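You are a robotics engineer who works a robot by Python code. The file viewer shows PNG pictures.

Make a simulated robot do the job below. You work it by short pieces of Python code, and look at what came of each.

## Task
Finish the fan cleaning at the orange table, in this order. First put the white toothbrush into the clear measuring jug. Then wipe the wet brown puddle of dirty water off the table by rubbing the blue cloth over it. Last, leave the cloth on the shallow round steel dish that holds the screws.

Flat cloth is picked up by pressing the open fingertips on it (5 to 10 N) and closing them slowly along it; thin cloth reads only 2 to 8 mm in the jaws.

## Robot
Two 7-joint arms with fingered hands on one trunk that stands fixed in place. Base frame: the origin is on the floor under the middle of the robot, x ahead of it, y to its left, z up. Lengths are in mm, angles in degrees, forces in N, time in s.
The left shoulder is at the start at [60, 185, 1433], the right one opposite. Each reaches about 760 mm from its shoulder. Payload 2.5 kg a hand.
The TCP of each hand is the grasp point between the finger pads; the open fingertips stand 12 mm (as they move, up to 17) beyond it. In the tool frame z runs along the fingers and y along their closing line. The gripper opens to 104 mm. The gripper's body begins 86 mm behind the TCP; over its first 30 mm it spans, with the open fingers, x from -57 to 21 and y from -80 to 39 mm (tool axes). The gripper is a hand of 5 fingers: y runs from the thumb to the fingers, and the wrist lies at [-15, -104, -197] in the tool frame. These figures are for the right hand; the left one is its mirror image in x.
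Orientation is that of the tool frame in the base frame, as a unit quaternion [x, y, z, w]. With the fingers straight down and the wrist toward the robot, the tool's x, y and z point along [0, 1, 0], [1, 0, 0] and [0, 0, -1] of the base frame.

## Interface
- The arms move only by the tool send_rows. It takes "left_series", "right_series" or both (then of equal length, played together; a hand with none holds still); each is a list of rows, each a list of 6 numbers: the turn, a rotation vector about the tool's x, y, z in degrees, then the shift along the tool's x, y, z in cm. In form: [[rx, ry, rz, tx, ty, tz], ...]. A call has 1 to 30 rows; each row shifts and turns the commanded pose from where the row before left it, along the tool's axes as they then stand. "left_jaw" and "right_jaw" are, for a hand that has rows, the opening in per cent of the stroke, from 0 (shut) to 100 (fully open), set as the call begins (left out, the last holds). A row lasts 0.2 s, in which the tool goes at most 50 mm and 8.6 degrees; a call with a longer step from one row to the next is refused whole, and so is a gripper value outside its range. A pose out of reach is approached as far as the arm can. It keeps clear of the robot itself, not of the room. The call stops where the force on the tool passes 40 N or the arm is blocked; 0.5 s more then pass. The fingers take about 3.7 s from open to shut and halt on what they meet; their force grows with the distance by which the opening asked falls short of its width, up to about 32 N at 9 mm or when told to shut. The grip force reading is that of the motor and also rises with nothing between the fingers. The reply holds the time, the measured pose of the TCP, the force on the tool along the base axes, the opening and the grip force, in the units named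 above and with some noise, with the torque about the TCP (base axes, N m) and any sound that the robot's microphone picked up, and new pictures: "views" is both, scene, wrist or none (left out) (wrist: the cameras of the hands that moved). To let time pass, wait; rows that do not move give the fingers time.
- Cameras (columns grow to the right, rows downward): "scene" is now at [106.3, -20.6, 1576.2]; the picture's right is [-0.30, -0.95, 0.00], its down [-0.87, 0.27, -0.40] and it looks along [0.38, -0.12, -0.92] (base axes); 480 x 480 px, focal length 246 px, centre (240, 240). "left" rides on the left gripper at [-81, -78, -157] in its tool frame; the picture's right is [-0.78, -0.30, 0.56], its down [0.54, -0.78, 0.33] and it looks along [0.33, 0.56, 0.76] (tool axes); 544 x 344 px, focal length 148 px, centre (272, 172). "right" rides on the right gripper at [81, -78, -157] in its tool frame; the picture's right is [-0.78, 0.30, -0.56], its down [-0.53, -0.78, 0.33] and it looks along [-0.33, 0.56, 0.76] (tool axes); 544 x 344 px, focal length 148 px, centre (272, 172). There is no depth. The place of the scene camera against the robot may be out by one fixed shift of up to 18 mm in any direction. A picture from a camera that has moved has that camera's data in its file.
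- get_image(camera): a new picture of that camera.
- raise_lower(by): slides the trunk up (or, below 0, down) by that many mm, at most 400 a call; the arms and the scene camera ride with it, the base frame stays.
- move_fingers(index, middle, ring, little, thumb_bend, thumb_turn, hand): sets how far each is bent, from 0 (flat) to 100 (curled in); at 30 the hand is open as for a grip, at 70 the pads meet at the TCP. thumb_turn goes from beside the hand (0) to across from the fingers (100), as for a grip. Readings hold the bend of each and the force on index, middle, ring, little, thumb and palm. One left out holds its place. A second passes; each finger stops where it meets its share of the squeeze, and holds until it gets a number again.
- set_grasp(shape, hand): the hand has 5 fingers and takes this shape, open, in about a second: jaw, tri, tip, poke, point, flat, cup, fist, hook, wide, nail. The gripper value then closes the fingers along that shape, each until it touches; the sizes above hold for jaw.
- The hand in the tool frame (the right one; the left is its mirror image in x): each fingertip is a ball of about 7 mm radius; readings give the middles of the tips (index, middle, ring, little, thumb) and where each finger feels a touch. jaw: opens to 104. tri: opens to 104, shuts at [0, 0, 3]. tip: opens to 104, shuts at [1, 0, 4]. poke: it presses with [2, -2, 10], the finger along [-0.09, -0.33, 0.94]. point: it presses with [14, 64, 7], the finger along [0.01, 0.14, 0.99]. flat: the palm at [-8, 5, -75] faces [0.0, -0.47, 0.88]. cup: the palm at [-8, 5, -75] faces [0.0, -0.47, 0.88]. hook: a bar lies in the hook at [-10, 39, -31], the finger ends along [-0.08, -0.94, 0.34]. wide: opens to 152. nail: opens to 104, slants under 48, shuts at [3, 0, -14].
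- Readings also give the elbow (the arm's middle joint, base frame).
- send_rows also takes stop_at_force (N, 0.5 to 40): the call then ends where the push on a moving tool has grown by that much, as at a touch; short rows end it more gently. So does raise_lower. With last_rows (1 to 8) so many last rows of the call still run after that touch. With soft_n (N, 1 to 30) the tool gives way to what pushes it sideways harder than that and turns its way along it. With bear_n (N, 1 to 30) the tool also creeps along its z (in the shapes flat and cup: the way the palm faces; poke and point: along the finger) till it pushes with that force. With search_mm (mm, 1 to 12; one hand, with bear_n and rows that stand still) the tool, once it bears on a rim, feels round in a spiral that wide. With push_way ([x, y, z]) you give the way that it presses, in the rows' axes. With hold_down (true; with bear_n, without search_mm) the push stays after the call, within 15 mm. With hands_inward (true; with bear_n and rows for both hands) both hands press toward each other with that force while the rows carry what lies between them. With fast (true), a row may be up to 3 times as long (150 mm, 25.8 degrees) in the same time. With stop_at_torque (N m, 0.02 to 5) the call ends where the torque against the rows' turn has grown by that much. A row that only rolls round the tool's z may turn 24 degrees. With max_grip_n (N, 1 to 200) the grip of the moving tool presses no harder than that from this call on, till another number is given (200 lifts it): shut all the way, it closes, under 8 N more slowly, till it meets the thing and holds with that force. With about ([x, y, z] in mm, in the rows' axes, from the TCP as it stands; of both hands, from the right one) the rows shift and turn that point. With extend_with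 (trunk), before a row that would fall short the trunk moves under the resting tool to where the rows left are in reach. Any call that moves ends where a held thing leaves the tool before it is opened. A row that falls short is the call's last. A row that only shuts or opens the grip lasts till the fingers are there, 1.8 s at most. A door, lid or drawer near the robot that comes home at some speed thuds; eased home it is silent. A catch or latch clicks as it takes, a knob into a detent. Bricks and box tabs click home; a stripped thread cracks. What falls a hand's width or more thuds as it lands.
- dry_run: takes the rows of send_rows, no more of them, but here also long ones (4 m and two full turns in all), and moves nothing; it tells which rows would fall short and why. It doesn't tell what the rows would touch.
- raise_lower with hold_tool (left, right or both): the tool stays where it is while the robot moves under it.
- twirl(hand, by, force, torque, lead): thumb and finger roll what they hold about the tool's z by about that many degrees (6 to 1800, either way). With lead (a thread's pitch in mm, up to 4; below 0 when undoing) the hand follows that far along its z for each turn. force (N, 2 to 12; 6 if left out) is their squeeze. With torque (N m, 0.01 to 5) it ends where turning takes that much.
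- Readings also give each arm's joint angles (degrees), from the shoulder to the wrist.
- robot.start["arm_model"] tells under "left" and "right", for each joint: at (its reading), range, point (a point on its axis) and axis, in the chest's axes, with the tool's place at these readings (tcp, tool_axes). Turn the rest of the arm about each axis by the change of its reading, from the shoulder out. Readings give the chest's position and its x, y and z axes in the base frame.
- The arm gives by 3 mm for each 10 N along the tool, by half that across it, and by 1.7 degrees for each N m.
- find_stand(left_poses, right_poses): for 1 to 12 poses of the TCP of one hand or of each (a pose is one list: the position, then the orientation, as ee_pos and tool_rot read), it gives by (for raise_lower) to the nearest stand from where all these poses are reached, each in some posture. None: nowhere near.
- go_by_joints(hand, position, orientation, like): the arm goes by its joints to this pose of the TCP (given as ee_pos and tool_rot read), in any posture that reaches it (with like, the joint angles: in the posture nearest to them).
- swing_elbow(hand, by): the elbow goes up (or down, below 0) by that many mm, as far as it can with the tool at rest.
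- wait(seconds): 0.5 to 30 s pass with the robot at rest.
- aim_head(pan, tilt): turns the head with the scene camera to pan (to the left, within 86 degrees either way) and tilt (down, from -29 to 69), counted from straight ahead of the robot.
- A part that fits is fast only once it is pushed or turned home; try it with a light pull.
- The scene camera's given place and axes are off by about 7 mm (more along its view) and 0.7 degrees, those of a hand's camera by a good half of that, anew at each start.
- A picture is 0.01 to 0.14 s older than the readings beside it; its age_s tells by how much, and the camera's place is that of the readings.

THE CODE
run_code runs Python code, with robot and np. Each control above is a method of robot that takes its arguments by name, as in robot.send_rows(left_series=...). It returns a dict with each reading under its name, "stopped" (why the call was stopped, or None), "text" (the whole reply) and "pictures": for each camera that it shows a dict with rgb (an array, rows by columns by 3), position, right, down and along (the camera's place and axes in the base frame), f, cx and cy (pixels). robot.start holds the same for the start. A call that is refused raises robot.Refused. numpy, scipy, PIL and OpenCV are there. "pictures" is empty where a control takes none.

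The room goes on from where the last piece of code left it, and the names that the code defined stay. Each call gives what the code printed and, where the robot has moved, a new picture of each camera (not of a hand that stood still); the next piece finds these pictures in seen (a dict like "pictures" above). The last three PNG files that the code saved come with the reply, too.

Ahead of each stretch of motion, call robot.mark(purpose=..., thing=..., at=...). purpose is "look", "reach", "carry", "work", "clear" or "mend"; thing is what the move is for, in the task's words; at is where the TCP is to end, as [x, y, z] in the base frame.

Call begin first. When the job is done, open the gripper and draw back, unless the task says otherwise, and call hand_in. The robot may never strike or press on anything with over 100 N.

Request:
begin()

```text
The code runs in /workdir/runs/start0.
time_s: 0.0
left_ee_pos: [529.8, -25.9, 1247.4]
left_tool_rot: [0.707, 0.707, 0.001, 0.0]
left_contact_force: [0.0, 0.9, -0.2]
left_moment: [-0.02, -0.03, -0.01]
left_gripper_width: 103.7
left_gripper_force: 0.1
left_shape: jaw
left_bend: [30.0, 30.0, 30.0, 30.0, 30.0, 97.0]
left_finger forces: [0.0, 0.0, 0.0, 0.0, 0.0, 0.0]
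left_fingertips: [[-6.4, 58.2, 2.8], [10.2, 59.0, 3.7], [27.0, 60.3, -0.4], [43.2, 56.4, -19.0], [-0.2, -58.9, 2.1]]
left_joint angles: [65.6, 5.4, -54.4, 85.8, 26.3, -98.5, 54.0]
left_elbow: [313.0, 197.1, 1332.5]
right_ee_pos: [317.3, -344.1, 1140.8]
right_tool_rot: [0.708, 0.707, 0.001, 0.0]
right_contact_force: [0.1, 0.2, 0.0]
right_moment: [-0.02, -0.02, 0.0]
right_gripper_width: 103.4
right_gripper_force: 0.0
right_shape: jaw
right_bend: [30.0, 30.0, 30.0, 30.0, 30.0, 97.0]
right_finger forces: [0.0, 0.0, 0.0, 0.1, 0.0, 0.0]
right_fingertips: [[5.1, 58.0, 2.9], [-10.8, 58.6, 3.7], [-28.5, 58.9, -0.4], [-42.8, 56.5, -18.7], [-0.1, -59.0, 1.9]]
right_joint angles: [-12.3, 124.8, -41.3, 132.5, -15.9, -21.3, 130.3]
right_elbow: [106.4, -412.3, 1567.9]
trunk travel left (down, up): [-828.0, 112.0]
chest position: [0.4, 0.2, 1433.2]
chest axes: [[1.0, -0.0004, 0.0], [0.0004, 1.0, 0.0], [0.0, 0.0, 1.0]]
head pan, tilt: [-17.3, 66.4]
at 0 s; pictures: scene, right, left
```

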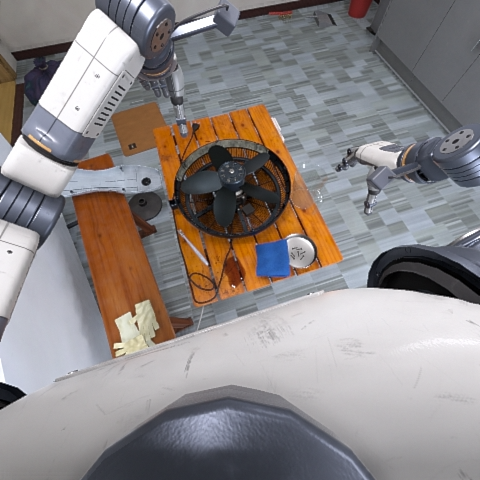

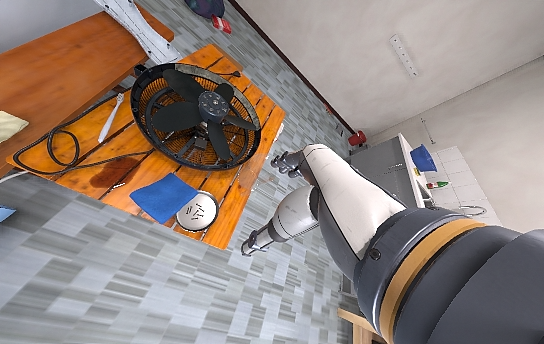

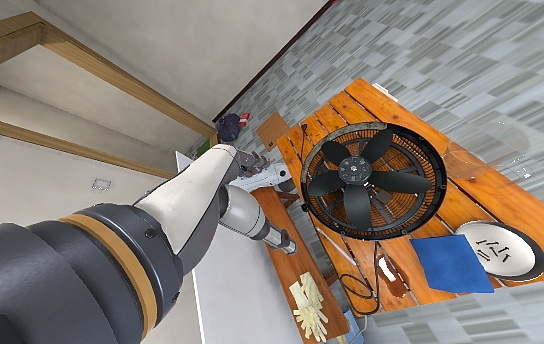

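```python
from PIL import Image
import json
S=robot.start
print({k:v for k,v in S.items() if k not in('pictures','text')})
P=S['pictures']
for k,p in P.items():
    print(k,{a:b for a,b in p.items() if a!='rgb'})
def crop(p,box,name,s=5):
    im=Image.fromarray(np.asarray(p['rgb']).astype(np.uint8)).crop(box)
    im=im.resize((im.width*s,im.height*s),Image.BICUBIC); im.save(name)
crop(P['scene'],(140,90,360,320),'a.png',5)
crop(P['left'],(290,70,544,344),'b.png',4)
crop(P['right'],(0,30,300,270),'c.png',4)
```

```text
{'stopped': None, 'time_s': 0.0, 'left_ee_pos': [529.8, -25.9, 1247.4], 'left_tool_rot': [0.707, 0.707, 0.001, 0.0], 'left_contact_force': [0.0, 0.9, -0.2], 'left_moment': [-0.02, -0.03, -0.01], 'left_gripper_width': 103.7, 'left_gripper_force': 0.1, 'left_shape': 'jaw', 'left_bend': [30.0, 30.0, 30.0, 30.0, 30.0, 97.0], 'left_finger forces': [0.0, 0.0, 0.0, 0.0, 0.0, 0.0], 'left_fingertips': [[-6.4, 58.2, 2.8], [10.2, 59.0, 3.7], [27.0, 60.3, -0.4], [43.2, 56.4, -19.0], [-0.2, -58.9, 2.1]], 'left_joint angles': [65.6, 5.4, -54.4, 85.8, 26.3, -98.5, 54.0], 'left_elbow': [313.0, 197.1, 1332.5], 'right_ee_pos': [317.3, -344.1, 1140.8], 'right_tool_rot': [0.708, 0.707, 0.001, 0.0], 'right_contact_force': [0.1, 0.2, 0.0], 'right_moment': [-0.02, -0.02, 0.0], 'right_gripper_width': 103.4, 'right_gripper_force': 0.0, 'right_shape': 'jaw', 'right_bend': [30.0, 30.0, 30.0, 30.0, 30.0, 97.0], 'right_finger forces': [0.0, 0.0, 0.0, 0.1, 0.0, 0.0], 'right_fingertips': [[5.1, 58.0, 2.9], [-10.8, 58.6, 3.7], [-28.5, 58.9, -0.4], [-42.8, 56.5, -18.7], [-0.1, -59.0, 1.9]], 'right_joint angles': [-12.3, 124.8, -41.3, 132.5, -15.9, -21.3, 130.3], 'right_elbow': [106.4, -412.3, 1567.9], 'trunk travel left (down, up)': [-828.0, 112.0], 'chest position': [0.4, 0.2, 1433.2], 'chest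 axes': [[1.0, -0.0004, 0.0], [0.0004, 1.0, 0.0], [0.0, 0.0, 1.0]], 'head pan, tilt': [-17.3, 66.4], 'arm_model': {'left': {'at': [65.64, 5.36, -54.41, 85.79, 26.27, -98.47, 54.03], 'range': [[-66.0, 170.0], [-23.0, 147.0], [-147.0, 147.0], [2.0, 144.0], [-164.0, 164.0], [-115.0, 115.0], [-172.0, 172.0]], 'point': [[60.0, 126.2, 0.0], [60.0, 185.0, 0.0], [133.4, 192.6, -33.3], [311.0, 194.0, -100.9], [359.9, 130.5, -71.0], [426.2, -11.1, 11.7], [459.3, -11.1, -32.3]], 'axis': [[0.0, -1.0, 0.0], [0.4125, 0.0, 0.9109], [-0.907, -0.0935, 0.4107], [-0.2859, -0.5794, -0.7632], [-0.375, 0.8006, -0.4673], [-0.6466, -0.5871, -0.487], [-0.6017, 0.0003, 0.7987]], 'slides': [False, False, False, False, False, False, False], 'tcp': [530.6, -26.1, -185.6], 'tool_axes': [[0.0004, 1.0, 0.0], [1.0, -0.0004, -0.0001], [-0.0001, 0.0, -1.0]]}, 'right': {'at': [-12.35, 124.76, -41.34, 132.5, -15.85, -21.27, 130.33], 'range': [[-66.0, 170.0], [-23.0, 147.0], [-147.0, 147.0], [2.0, 144.0], [-164.0, 164.0], [-115.0, 115.0], [-172.0, 172.0]], 'point': [[60.0, -126.2, 0.0], [60.0, -185.0, 0.0], [69.9, -251.6, 45.1], [105.2, -414.4, 136.6], [146.4, -408.5, 61.8], [212.3, -359.4, -94.8], [245.4, -359.4, -138.7]], 'axis': [[0.0, -1.0, 0.0], [-0.9769, 0.0, 0.2138], [0.1219, -0.8216, 0.5569], [0.7772, 0.4281, 0.4613], [0.3728, 0.2774, -0.8855], [0.6091, 0.6468, 0.459], [0.6014, 0.0007, -0.799]], 'slides': [False, False, False, False, False, False, False], 'tcp': [316.7, -344.3, -292.1], 'tool_axes': [[0.0, 1.0, 0.0009], [1.0, 0.0, -0.0006], [-0.0006, 0.0009, -1.0]]}}}
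scene {'position': array([ 106.3,  -20.6, 1576.2]), 'right': array([-0.2972, -0.9548,  0.    ]), 'down': array([-0.8748,  0.2722, -0.4008]), 'along': array([ 0.3827, -0.1191, -0.9162]), 'f': 246.5, 'cx': 240.0, 'cy': 240.0, 'age_s': 0.031}
right {'position': array([ 238.1, -262.9, 1299.1]), 'right': array([ 0.2971, -0.7759,  0.5564]), 'down': array([-0.7767, -0.5353, -0.3318]), 'along': array([ 0.5553, -0.3336, -0.7618]), 'f': 147.5, 'cx': 272.0, 'cy': 172.0, 'age_s': 0.026}
left {'position': array([ 453.4, -107.5, 1404.2]), 'right': array([-0.2963, -0.7757, -0.5572]), 'down': array([-0.7764,  0.5353, -0.3325]), 'along': array([ 0.5563,  0.3341, -0.7608]), 'f': 147.5, 'cx': 272.0, 'cy': 172.0, 'age_s': 0.016}
at 0 s; pictures: a.png, b.png, c.png
```

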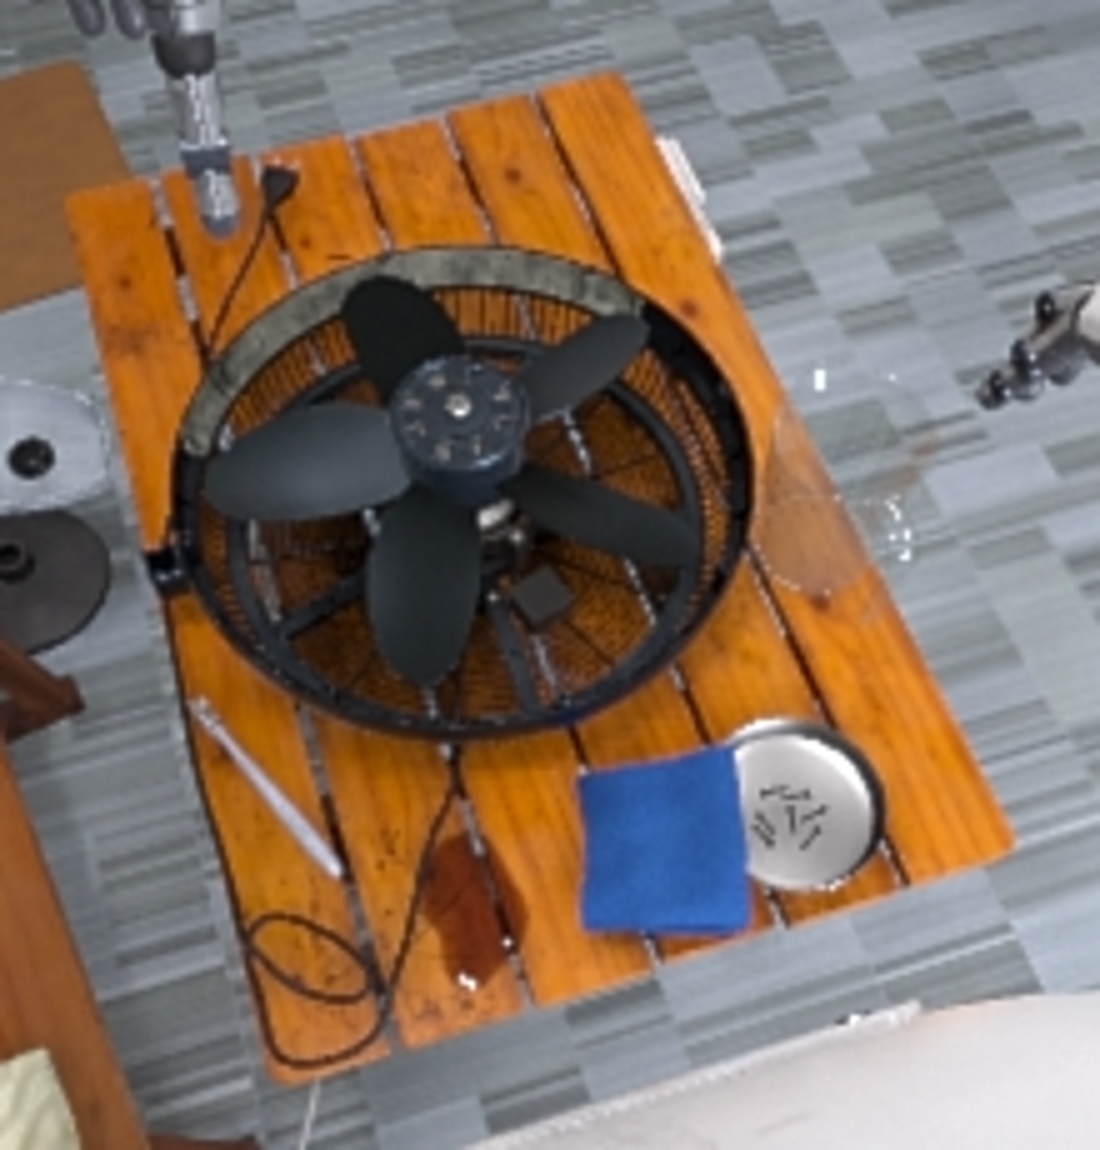

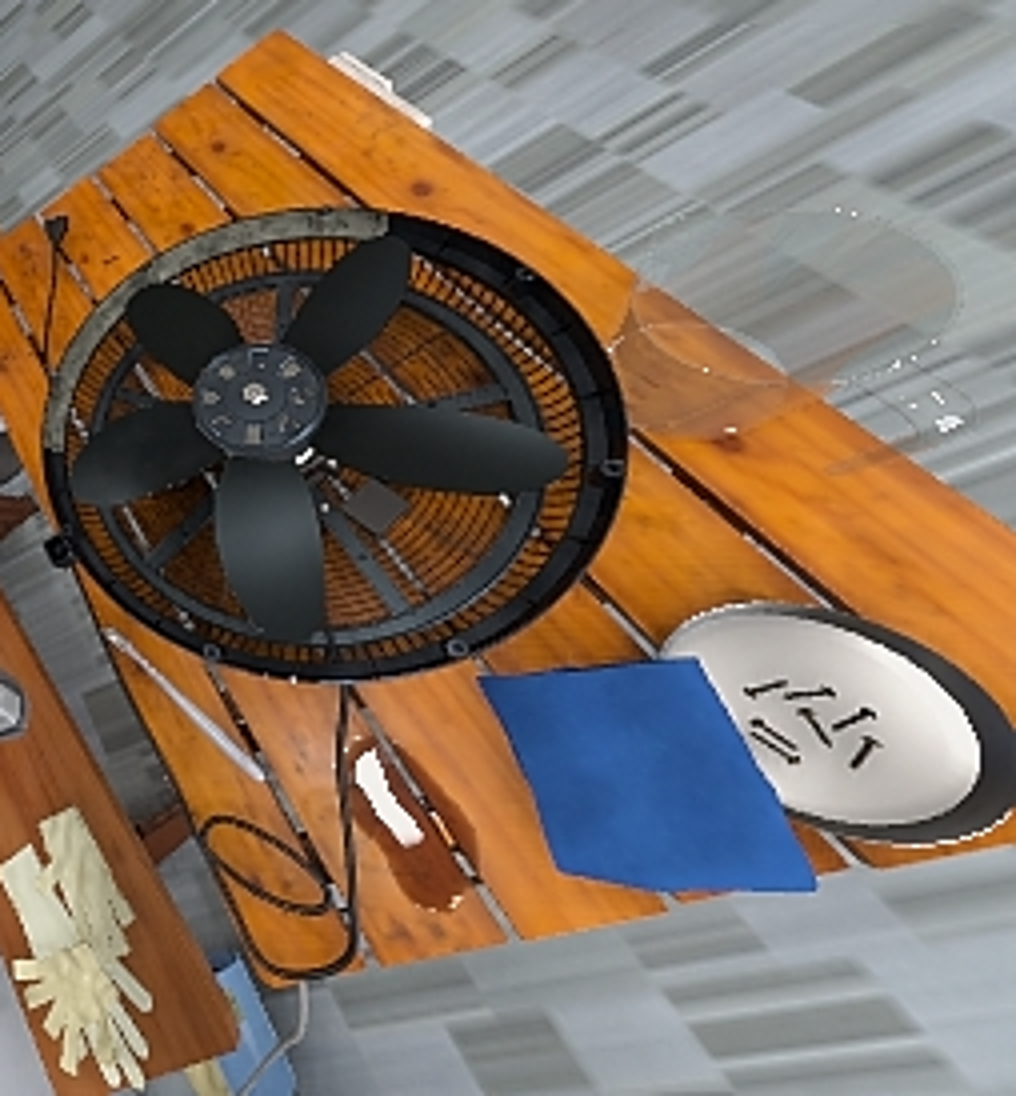

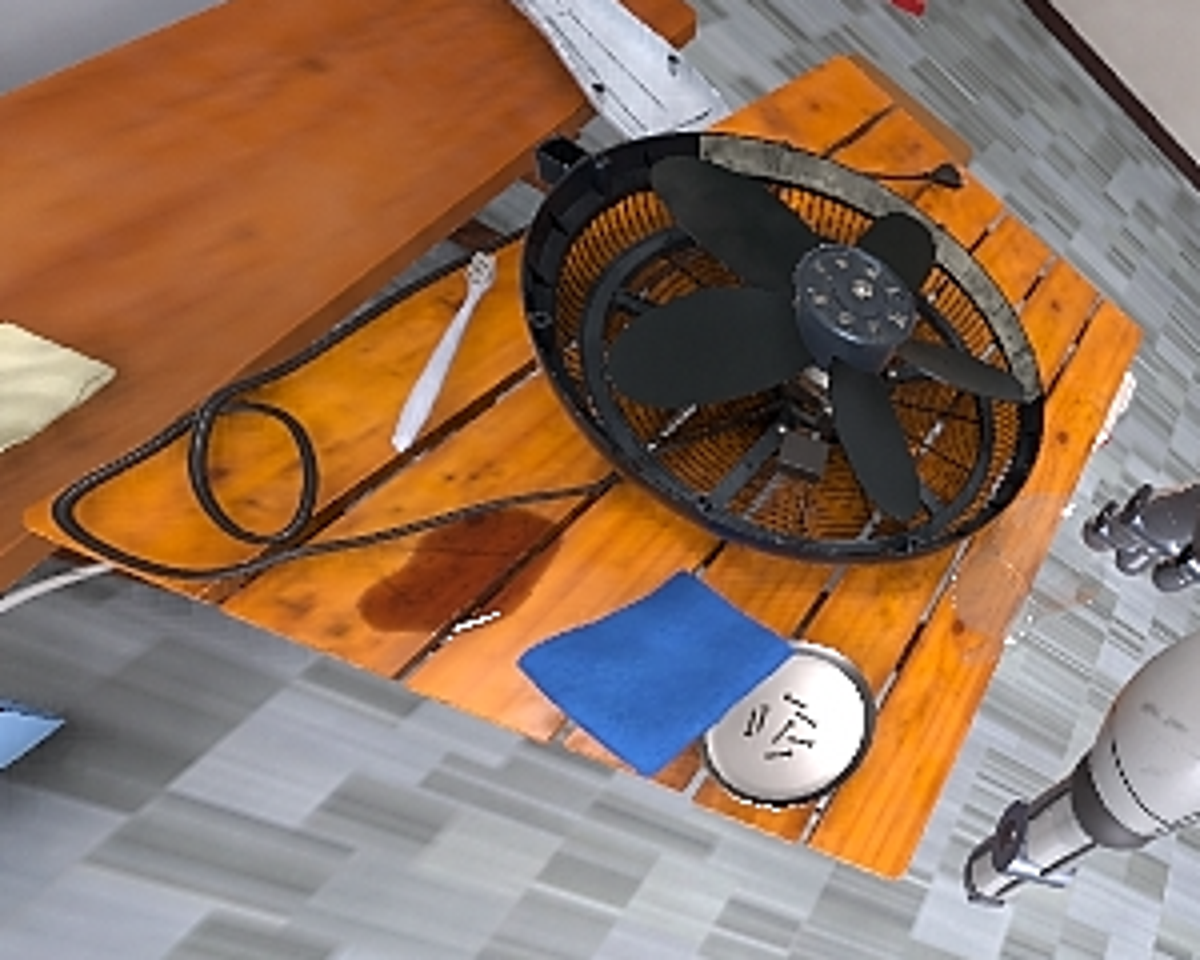

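```python
def ray(p,u,v):
    d=np.array(p['along'])+np.array(p['right'])*(u-p['cx'])/p['f']+np.array(p['down'])*(v-p['cy'])/p['f']
    return np.array(p['position'],float),d/np.linalg.norm(d)
def tri(rs):
    A=np.zeros((3,3));b=np.zeros(3)
    for o,d in rs:
        M=np.eye(3)-np.outer(d,d);A+=M;b+=M@o
    x=np.linalg.solve(A,b)
    return x,[round(float(np.linalg.norm(np.cross(x-o,d))),1) for o,d in rs]
def proj(p,X):
    d=np.asarray(X,float)-p['position']
    z=d@p['along'];return np.stack([p['cx']+p['f']*(d@p['right'])/z,p['cy']+p['f']*(d@p['down'])/z],-1)
def onz(p,u,v,z):
    o,d=ray(p,u,v);return o+d*(z-o[2])/d[2]
cv={'scene':lambda u,v:(140+u/5,90+v/5),'left':lambda u,v:(290+u/4,70+v/4),'right':lambda u,v:(u/4,30+v/4)}
F={'NR':dict(scene=(1015,850),right=(900,878)),
'FR':dict(scene=(617,70),left=(281,30),right=(1143,325)),
'NL':dict(scene=(275,1083),left=(268,988),right=(22,518)),
'FL':dict(scene=(66,196),right=(840,56)),
'k1':dict(scene=(820,603),left=(730,441),right=(960,627)),
'k2':dict(scene=(689,307),left=(421,188),right=(1061,437)),
'hub':dict(scene=(457,405),left=(255,394),right=(863,289)),
'tail':dict(scene=(338,875),left=(263,778),right=(401,448)),
'head':dict(scene=(197,700),left=(110,632),right=(482,256)),
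'c1':dict(scene=(580,773),left=(478,677),right=(685,571)),
'c2':dict(scene=(733,745),left=(697,657),right=(795,648)),
'c3':dict(scene=(750,930),left=(817,890),right=(648,777)),
'c4':dict(scene=(585,930),left=(558,872),right=(518,662)),
'screw':dict(scene=(792,820),left=(816,727),right=(784,733)),
'plug':dict(scene=(279,182),left=(55,227),right=(946,176)),
}
for k,f in F.items():
    x,e=tri([ray(P[c],*cv[c](*uv)) for c,uv in f.items()]);print(k,x.round(0),e)
```

```text
NR [ 262. -431.  791.] [0.3, 0.3]
FR [1076. -439.  772.] [1.6, 7.4, 5.9]
NL [270.  87. 744.] [3.4, 6.1, 6.9]
FL [1080.   85.  761.] [1.2, 1.2]
k1 [ 498. -403.  739.] [3.9, 4.5, 8.3]
k2 [ 811. -412.  737.] [3.6, 6.3, 9.9]
hub [ 650. -158.  888.] [2.0, 3.4, 5.3]
tail [396.  12. 743.] [3.4, 6.6, 8.3]
head [550.  76. 763.] [2.5, 7.2, 8.7]
c1 [ 414. -174.  747.] [5.4, 5.1, 9.1]
c2 [ 389. -278.  784.] [4.2, 4.6, 8.4]
c3 [ 268. -244.  761.] [4.6, 4.9, 7.1]
c4 [ 301. -137.  764.] [4.8, 5.6, 7.4]
screw [ 335. -308.  748.] [4.8, 4.4, 8.3]
plug [1052. -101.  755.] [3.6, 8.8, 8.5]
at 0 s; pictures: none, as the robot has not moved
```

```python
def avg(cam,n=8):
    ps=[robot.get_image(camera=cam)['pictures'][cam] for _ in range(n)]
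    p=dict(ps[-1]);p['rgb']=np.mean([np.asarray(q['rgb'],float) for q in ps],0)
    for k in('position','right','down','along'):p[k]=np.mean([q[k] for q in ps],0)
    return p
A0={c:avg(c,6) for c in('scene','left','right')}
from PIL import ImageDraw
def crop(p,box,name,s=5,gain=1,pts=None,lines=None,grid=0):
    a=np.asarray(p['rgb'],float)[box[1]:box[3],box[0]:box[2]]
    if gain!=1:a=(a-a.mean((0,1)))*gain+128
    im=Image.fromarray(np.clip(a,0,255).astype(np.uint8))
    im=im.resize((im.width*s,im.height*s),Image.BICUBIC)
    d=ImageDraw.Draw(im)
    f=lambda X:tuple((proj(p,X)-np.array(box[:2]))*s)
    if pts is not None:
        for X in pts:
            u,v=f(X);d.ellipse((u-3,v-3,u+3,v+3),outline=(0,255,0))
    if lines is not None:
        for L in lines:d.line([f(X) for X in L],fill=(0,255,0))
    im.save(name)
crop(A0['scene'],(275,150,345,225),'a.png',13,2)
crop(A0['left'],(430,105,544,200),'b.png',9,2)
crop(A0['right'],(225,140,295,205),'c.png',13,2)
print(robot.get_image(camera='scene')['text'])
```

```text
taken
at 0 s; pictures: a.png, b.png, c.png
```

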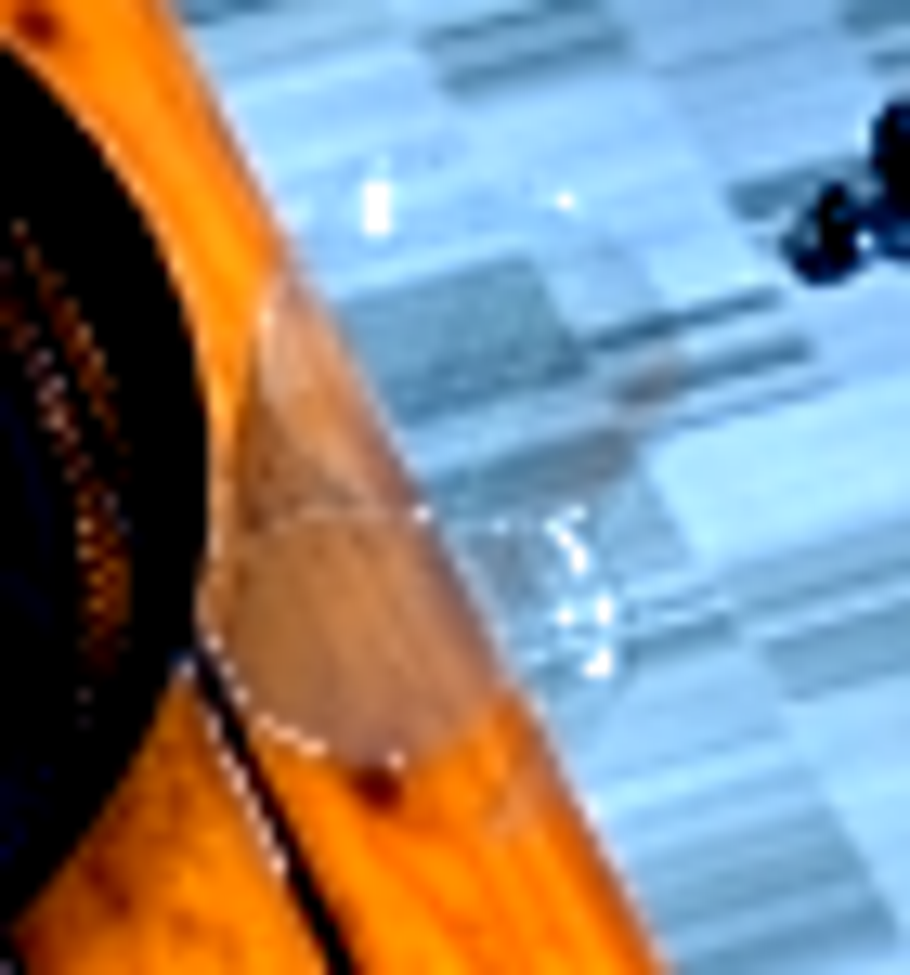

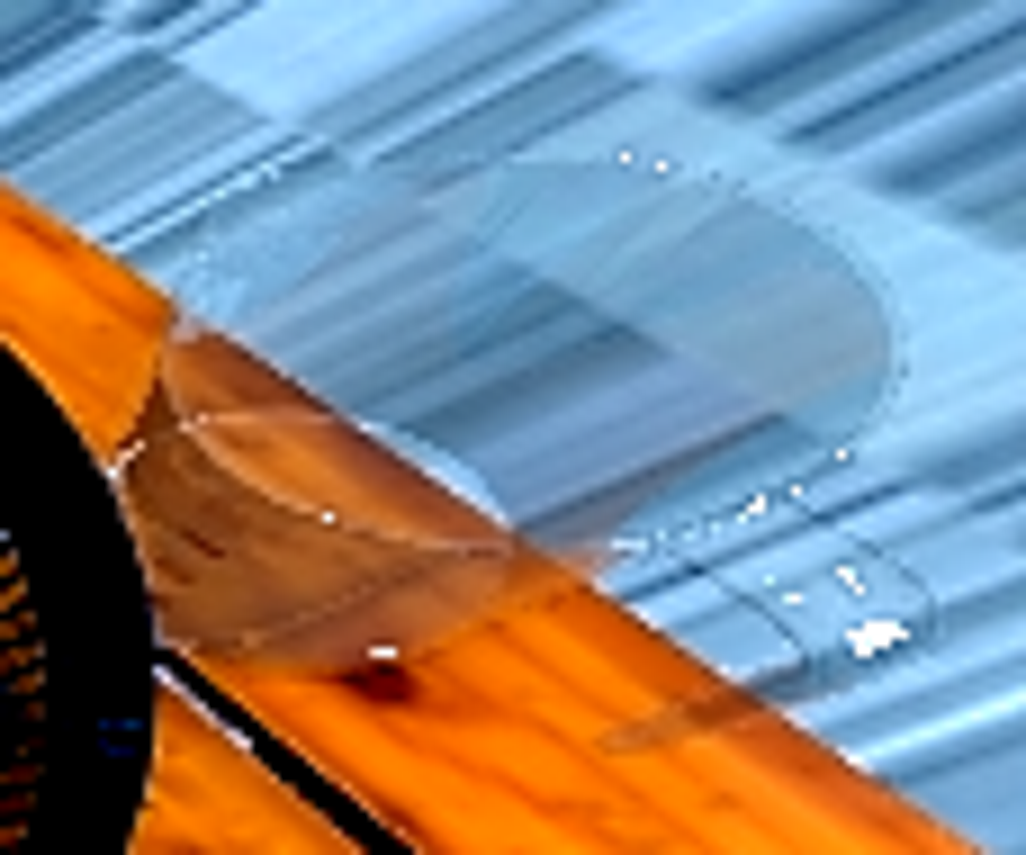

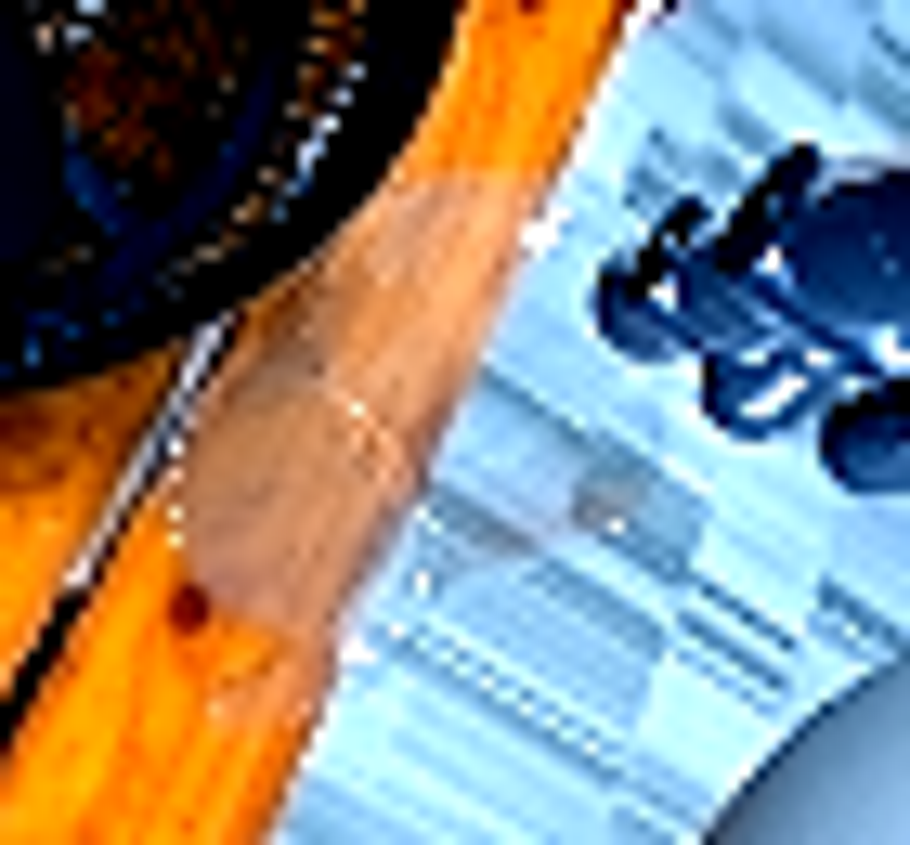

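```python
import cv2
def rect(p,z,x0,x1,y0,y1,res=1.0):
    xs=np.arange(x1,x0,-res);ys=np.arange(y1,y0,-res)
    X,Y=np.meshgrid(xs,ys,indexing='ij')
    W=np.stack([X,Y,np.full_like(X,z)],-1)
    uv=proj(p,W).astype(np.float32)-0.5
    bad=((W-p['position'])@p['along'])<=0
    uv[bad]=-100
    return cv2.remap(np.asarray(p['rgb'],np.float32),uv[...,0],uv[...,1],cv2.INTER_CUBIC)
def sv(a,n):Image.fromarray(np.clip(a,0,255).astype(np.uint8)).save(n)
sv(np.hstack([rect(A0[c],752,220,1120,-500,140,1.2) for c in A0]),'a.png')
sv(np.hstack([rect(A0[c],0,0,2800,-2200,300,4.5) for c in A0]),'b.png')
```

```text
at 0 s; pictures: a.png, b.png
```

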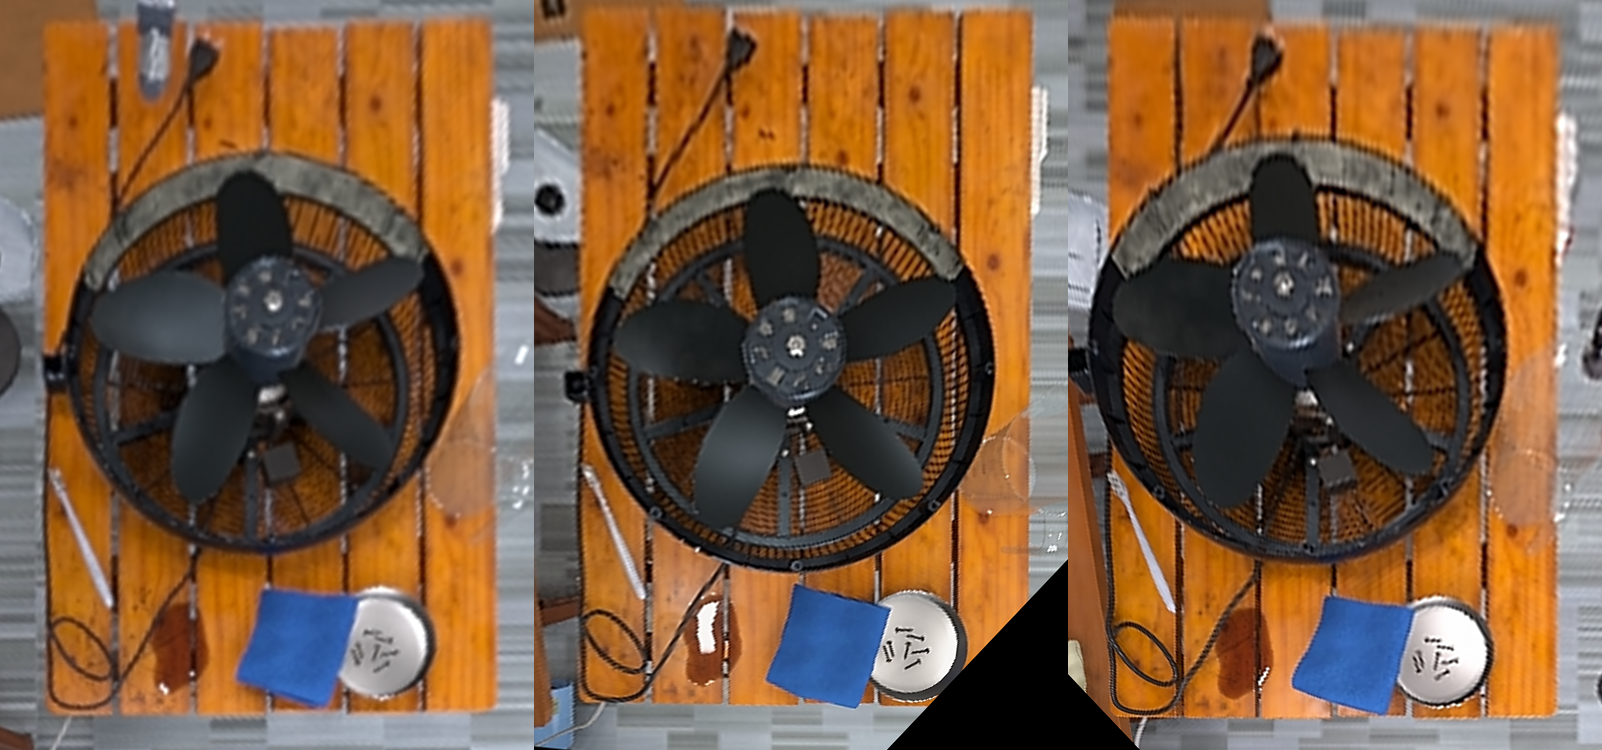

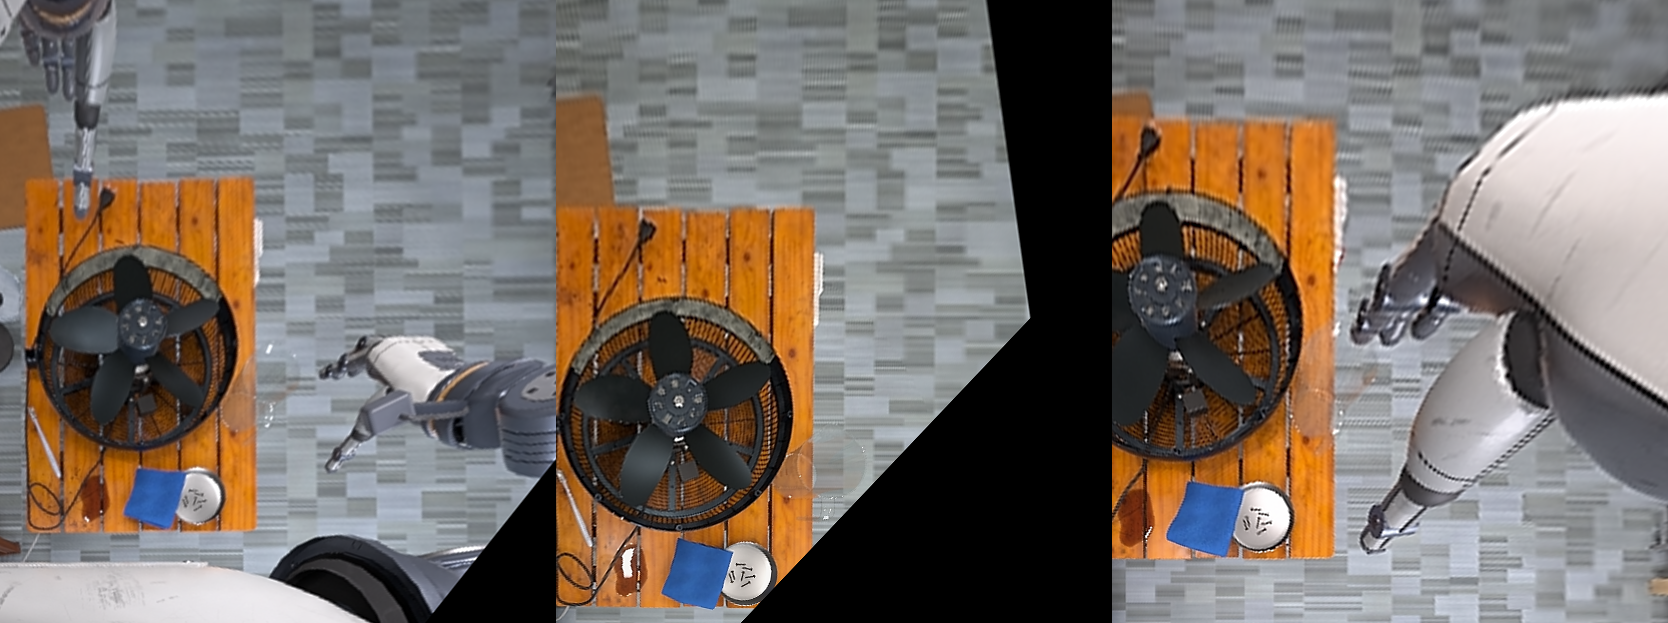

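```python
from scipy.spatial.transform import Rotation as Rot, Slerp
from scipy.optimize import least_squares
def matches(pa,pb,z,x0,x1,y0,y1,res,half=22,srch=14,thr=0.8,kind='floor',step=None):
    a=rect(pa,z,x0,x1,y0,y1,res);b=rect(pb,z,x0,x1,y0,y1,res)
    def mask(i):
        if kind=='floor':
            m=i.mean(-1);return (m>75)&(m<215)&(i[...,1]>=i[...,0]-1)&(np.ptp(i,axis=-1)<35)
        return (i[...,0]>i[...,2]+40)
    ma,mb=mask(a),mask(b)
    def hp(i):
        g=i.mean(-1).astype(np.float32) if kind=='floor' else (i[...,0]-i[...,2]*0.5).astype(np.float32)
        return cv2.GaussianBlur(g,(0,0),1.3)-cv2.GaussianBlur(g,(0,0),10)
    ga,gb=hp(a),hp(b);out=[]
    h=half;s=srch;fr=0.97 if kind=='floor' else 0.75
    for i in range(h+s,a.shape[0]-h-s,step or h):
        for j in range(h+s,a.shape[1]-h-s,step or h):
            if ma[i-h:i+h,j-h:j+h].mean()<fr or mb[i-h:i+h,j-h:j+h].mean()<fr:continue
            r=cv2.matchTemplate(gb[i-h-s:i+h+s,j-h-s:j+h+s],ga[i-h:i+h,j-h:j+h],cv2.TM_CCOEFF_NORMED)
            k,l=np.unravel_index(r.argmax(),r.shape)
            if r[k,l]<thr or min(k,l)<2 or max(k,l)>2*s-2:continue
            c1=r[k-1,l]-2*r[k,l]+r[k+1,l];c2=r[k,l-1]-2*r[k,l]+r[k,l+1]
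            if max(c1,c2)>-0.012:continue
            dk=0.5*(r[k-1,l]-r[k+1,l])/c1;dl=0.5*(r[k,l-1]-r[k,l+1])/c2
            Xa=np.array([x1-i*res,y1-j*res,z]);Xb=np.array([x1-(i+k+dk-s)*res,y1-(j+l+dl-s)*res,z])
            out.append((proj(pa,Xa),proj(pb,Xb),Xa,Xb))
    return out
MF=[]
for a,b in(('scene','left'),('scene','right'),('left','right')):
    m=matches(A0[a],A0[b],0,0,3000,-2400,900,5)
    print(a,b,len(m),np.mean([q[3]-q[2] for q in m],0).round(1),np.std([q[3]-q[2] for q in m],0).round(1))
    MF+=[(a,b,q[0],q[1]) for q in m]
def corr(p,e):
    B=np.stack([p['right'],p['down'],p['along']],1)
    U,_,Vt=np.linalg.svd(B);B=U@Vt
    q=dict(p);q['position']=np.array(p['position'])+B@e[:3]
    B2=B@Rot.from_rotvec(np.radians(e[3:6])).as_matrix()
    q['right'],q['down'],q['along']=B2.T
    return q
rp=lambda c,u,v:proj(A0[c],[1120-1.2*v,140-1.2*(u-534*['scene','left','right'].index(c)),752])
TF={'k1':dict(scene=(458,518),left=(988,517),right=(1515,522)),
'k2':dict(scene=(458,267),left=(992,262),right=(1520,271)),
'k3':dict(scene=(379,103),left=(914,93),right=(1442,103)),
'k4':dict(scene=(209,134),left=(746,123)),
'k5':dict(scene=(67,134),left=(605,124),right=(1131,128)),
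'FL':dict(scene=(43,22),left=(583,8),right=(1109,15)),
'FR':dict(scene=(495,24),left=(1032,11),right=(1559,28)),
'NR':dict(scene=(497,711),right=(1556,717)),
'NL':dict(scene=(45,713),left=(579,703),right=(1108,716)),
'g1':dict(scene=(195,712),left=(728,703),right=(1257,717)),
}
names=['scene','left','right']
def resid(x):
    C={c:corr(A0[c],x[6*i:6*i+6]) for i,c in enumerate(names)};zt=x[18];r=[]
    for a,b,ua,ub in MF:
        r+=list((proj(C[b],onz(C[a],*ua,0))-ub)/0.4)
    for f in TF.values():
        uv={c:rp(c,*f[c]) for c in f}
        X=np.mean([onz(C[c],*uv[c],zt) for c in f],0)
        for c in f:r+=list((proj(C[c],X)-uv[c])/0.3)
    r+=list(x[:18]/np.array([9]*3+[.5]*3+([2.7]*3+[.3]*3)*2))
    return np.array(r)
sol=least_squares(resid,np.r_[np.zeros(18),752],loss='soft_l1')
print(sol.x.round(2),np.sqrt(np.mean(sol.fun**2)),np.sqrt(np.diag(np.linalg.inv(sol.jac.T@sol.jac))).round(2))
E={c:sol.x[6*i:6*i+6] for i,c in enumerate(names)};ZT=sol.x[18]
C0={c:corr(A0[c],E[c]) for c in names}
for k,f in F.items():
    x,e=tri([ray(C0[c],*cv[c](*uv)) for c,uv in f.items()]);print(k,x.round(0),e)
sv(np.vstack([rect(C0[c],ZT,240,620,-460,120,0.7) for c in A0]),'a.png')
```

```text
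scene left 100 [ 26.6 -28.7   0. ] [16.   8.4  0. ]
scene right 62 [14.5 18.9  0. ] [19.5 11.2  0. ]
left right 66 [-5.9 46.1  0. ] [15.6  5.1  0. ]
[ 1.5500e+00  1.4150e+01 -9.7200e+00  3.4000e-01 -7.0000e-01  6.1000e-01
 -8.0000e-02 -6.3000e-01 -2.9100e+00 -4.6000e-01 -6.7000e-01  2.6000e-01
 -1.6100e+00 -9.0000e-01  3.7300e+00 -2.0000e-01  3.0000e-01 -2.1000e-01
  7.2247e+02] 0.5245080389540202 [3.12 2.81 3.97 0.18 0.26 0.28 2.31 2.32 3.25 0.23 0.26 0.25 2.51 2.27
 3.25 0.24 0.21 0.26 4.11]
NR [ 268. -461.  708.] [0.6, 0.6]
FR [1099. -444.  751.] [1.3, 1.5, 0.7]
NL [267. 101. 722.] [0.7, 1.5, 1.5]
FL [1138.  102.  720.] [3.1, 3.1]
k1 [ 502. -405.  718.] [1.7, 1.2, 1.2]
k2 [ 824. -415.  716.] [2.4, 1.4, 3.6]
hub [ 658. -154.  873.] [1.5, 0.8, 0.8]
tail [398.  23. 721.] [1.0, 0.1, 1.1]
head [558.  90. 741.] [2.1, 0.4, 2.2]
c1 [ 416. -170.  726.] [2.8, 1.4, 3.0]
c2 [ 390. -277.  764.] [1.4, 0.9, 1.6]
c3 [ 265. -242.  738.] [0.2, 0.4, 0.2]
c4 [ 299. -131.  743.] [0.8, 1.0, 0.3]
screw [ 334. -308.  725.] [1.9, 0.1, 1.9]
plug [1085.  -94.  727.] [3.3, 2.4, 4.5]
at 0 s; pictures: a.png
```

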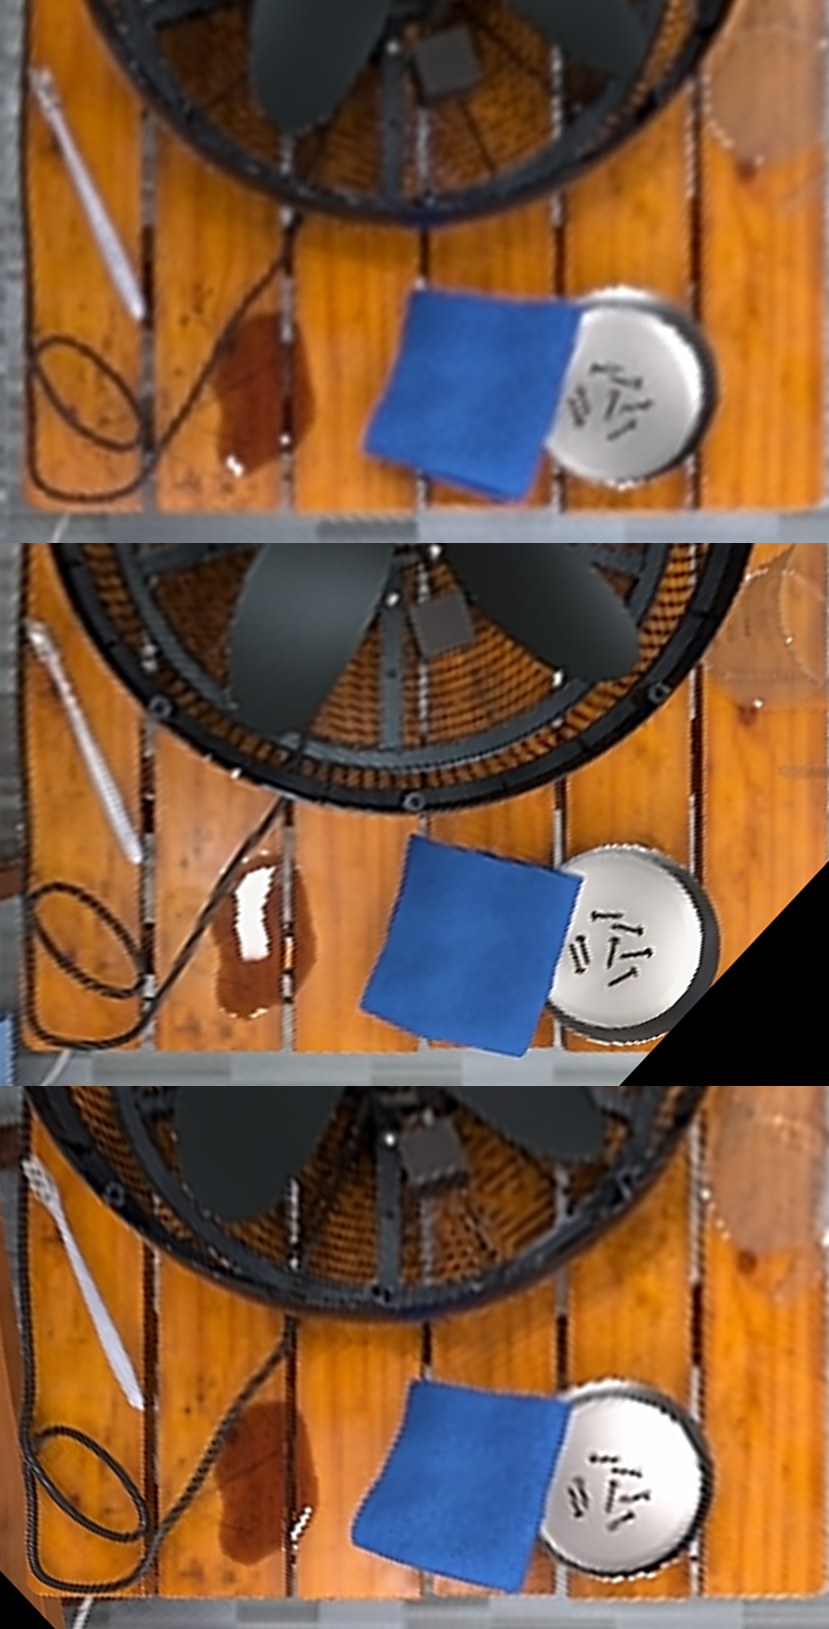

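```python
np.set_printoptions(suppress=True,linewidth=150)
jl=lambda u,v:(430+u/9,105+v/9);js=lambda u,v:(275+u/13,150+v/13);jr=lambda u,v:(225+u/13,140+v/13)
rim=[('left',jl(*q)) for q in[(165,350),(200,440),(328,517),(450,548),(630,545),(755,505),(841,455),(897,350),(840,250),(740,185),(625,157)]]+[('scene',js(*q)) for q in[(265,320),(290,440),(420,513),(500,525),(640,450),(680,360),(565,200)]]
base=[('left',jl(*q)) for q in[(115,470),(200,420),(300,412),(420,440),(510,520),(480,610),(380,665),(250,668)]]+[('scene',js(*q)) for q in[(205,610),(240,700),(315,748),(395,762),(310,515)]]+[('right',jr(*q)) for q in[(175,450),(175,540),(290,635),(355,407),(395,470)]]
def fitc(obs,x0,fz=None,C=None):
    C=C or C0
    def r(x):
        z=fz if fz is not None else x[3]
        return [np.linalg.norm(onz(C[c],*uv,z)[:2]-x[:2])-x[2] for c,uv in obs]
    s=least_squares(r,x0,loss='soft_l1');return s.x.round(1),s.fun.round(1)
print(fitc(base,[550,-418,45],ZT+3));print(fitc(rim,[550,-418,60,880]))
def circ(c,r,z):
    t=np.linspace(0,2*np.pi,60);return np.stack([c[0]+r*np.cos(t),c[1]+r*np.sin(t),0*t+z],1)
for k,f in {'boss1':dict(left=(211,653),right=(541,319)),'boss2':dict(left=(458,649),right=(704,501)),'boss3':dict(left=(608,467),right=(911,545)),'clip':dict(left=(59,548),right=(560,150),scene=(163,560))}.items():
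    print(k,tri([ray(C0[c],*cv[c](*uv)) for c,uv in f.items()]))
dish=[('left',cv['left'](*q)) for q in[(680,625),(745,602),(850,617),(960,680),(1005,825),(940,845),(850,835)]]+[('scene',cv['scene'](*q)) for q in[(775,718),(850,745),(887,810),(830,887),(790,890)]]+[('right',cv['right'](*q)) for q in[(810,642),(860,672),(876,715),(840,780),(775,808),(720,780),(703,740)]]
print(fitc(dish,[350,-315,70,745]))
jx,_=fitc(rim,[550,-418,60,880]);bx,_=fitc(base,[550,-418,45],ZT+3)
L=[circ(jx,jx[2],jx[3]),circ(bx,bx[2],ZT+3)]
crop(C0['scene'],(275,150,345,225),'a.png',10,2,lines=L)
crop(C0['right'],(80,80,140,150),'b.png',12)
crop(C0['right'],(110,160,230,240),'c.png',9)
```

```text
(array([ 551.4, -418.3,   47.3]), array([ 0. ,  2. ,  0.9,  0. ,  0.1, -1.2,  1. ,  1.8,  2.2, -0.8, -2.5, -1.2,  0. , -1.2,  1.3,  1.2, -3.7, -6.3]))
(array([ 552.3, -417.2,   58.3,  867.3]), array([-0.4, -0.4, -0.7,  0.5,  0.8, -0.4, -0. , -0.1, -0.8,  1. ,  1.3, -2.3,  2.5,  0.4,  1. , -4. , -1.9,  0.7]))
boss1 (array([498.16105335,  -5.85896672, 809.95668178]), [0.3, 0.3])
boss2 (array([ 440.40356271, -162.18675326,  810.294954  ]), [0.4, 0.4])
boss3 (array([ 509.14028653, -310.90956037,  800.79655315]), [1.8, 1.8])
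clip (array([639.68493251,  81.49572509, 809.95108713]), [1.8, 3.7, 2.2])
(array([ 343. , -307.8,   66.7,  741. ]), array([ 0.5,  1.5, -0.1, -2.4,  3.7,  2.2, -0.5,  2.3, -1.5,  0.5,  0.1, -0.2, -0.3, -1.2,  0.4, -2.1,  2.7, -0.6, -2.2]))
at 0 s; pictures: a.png, b.png, c.png
```

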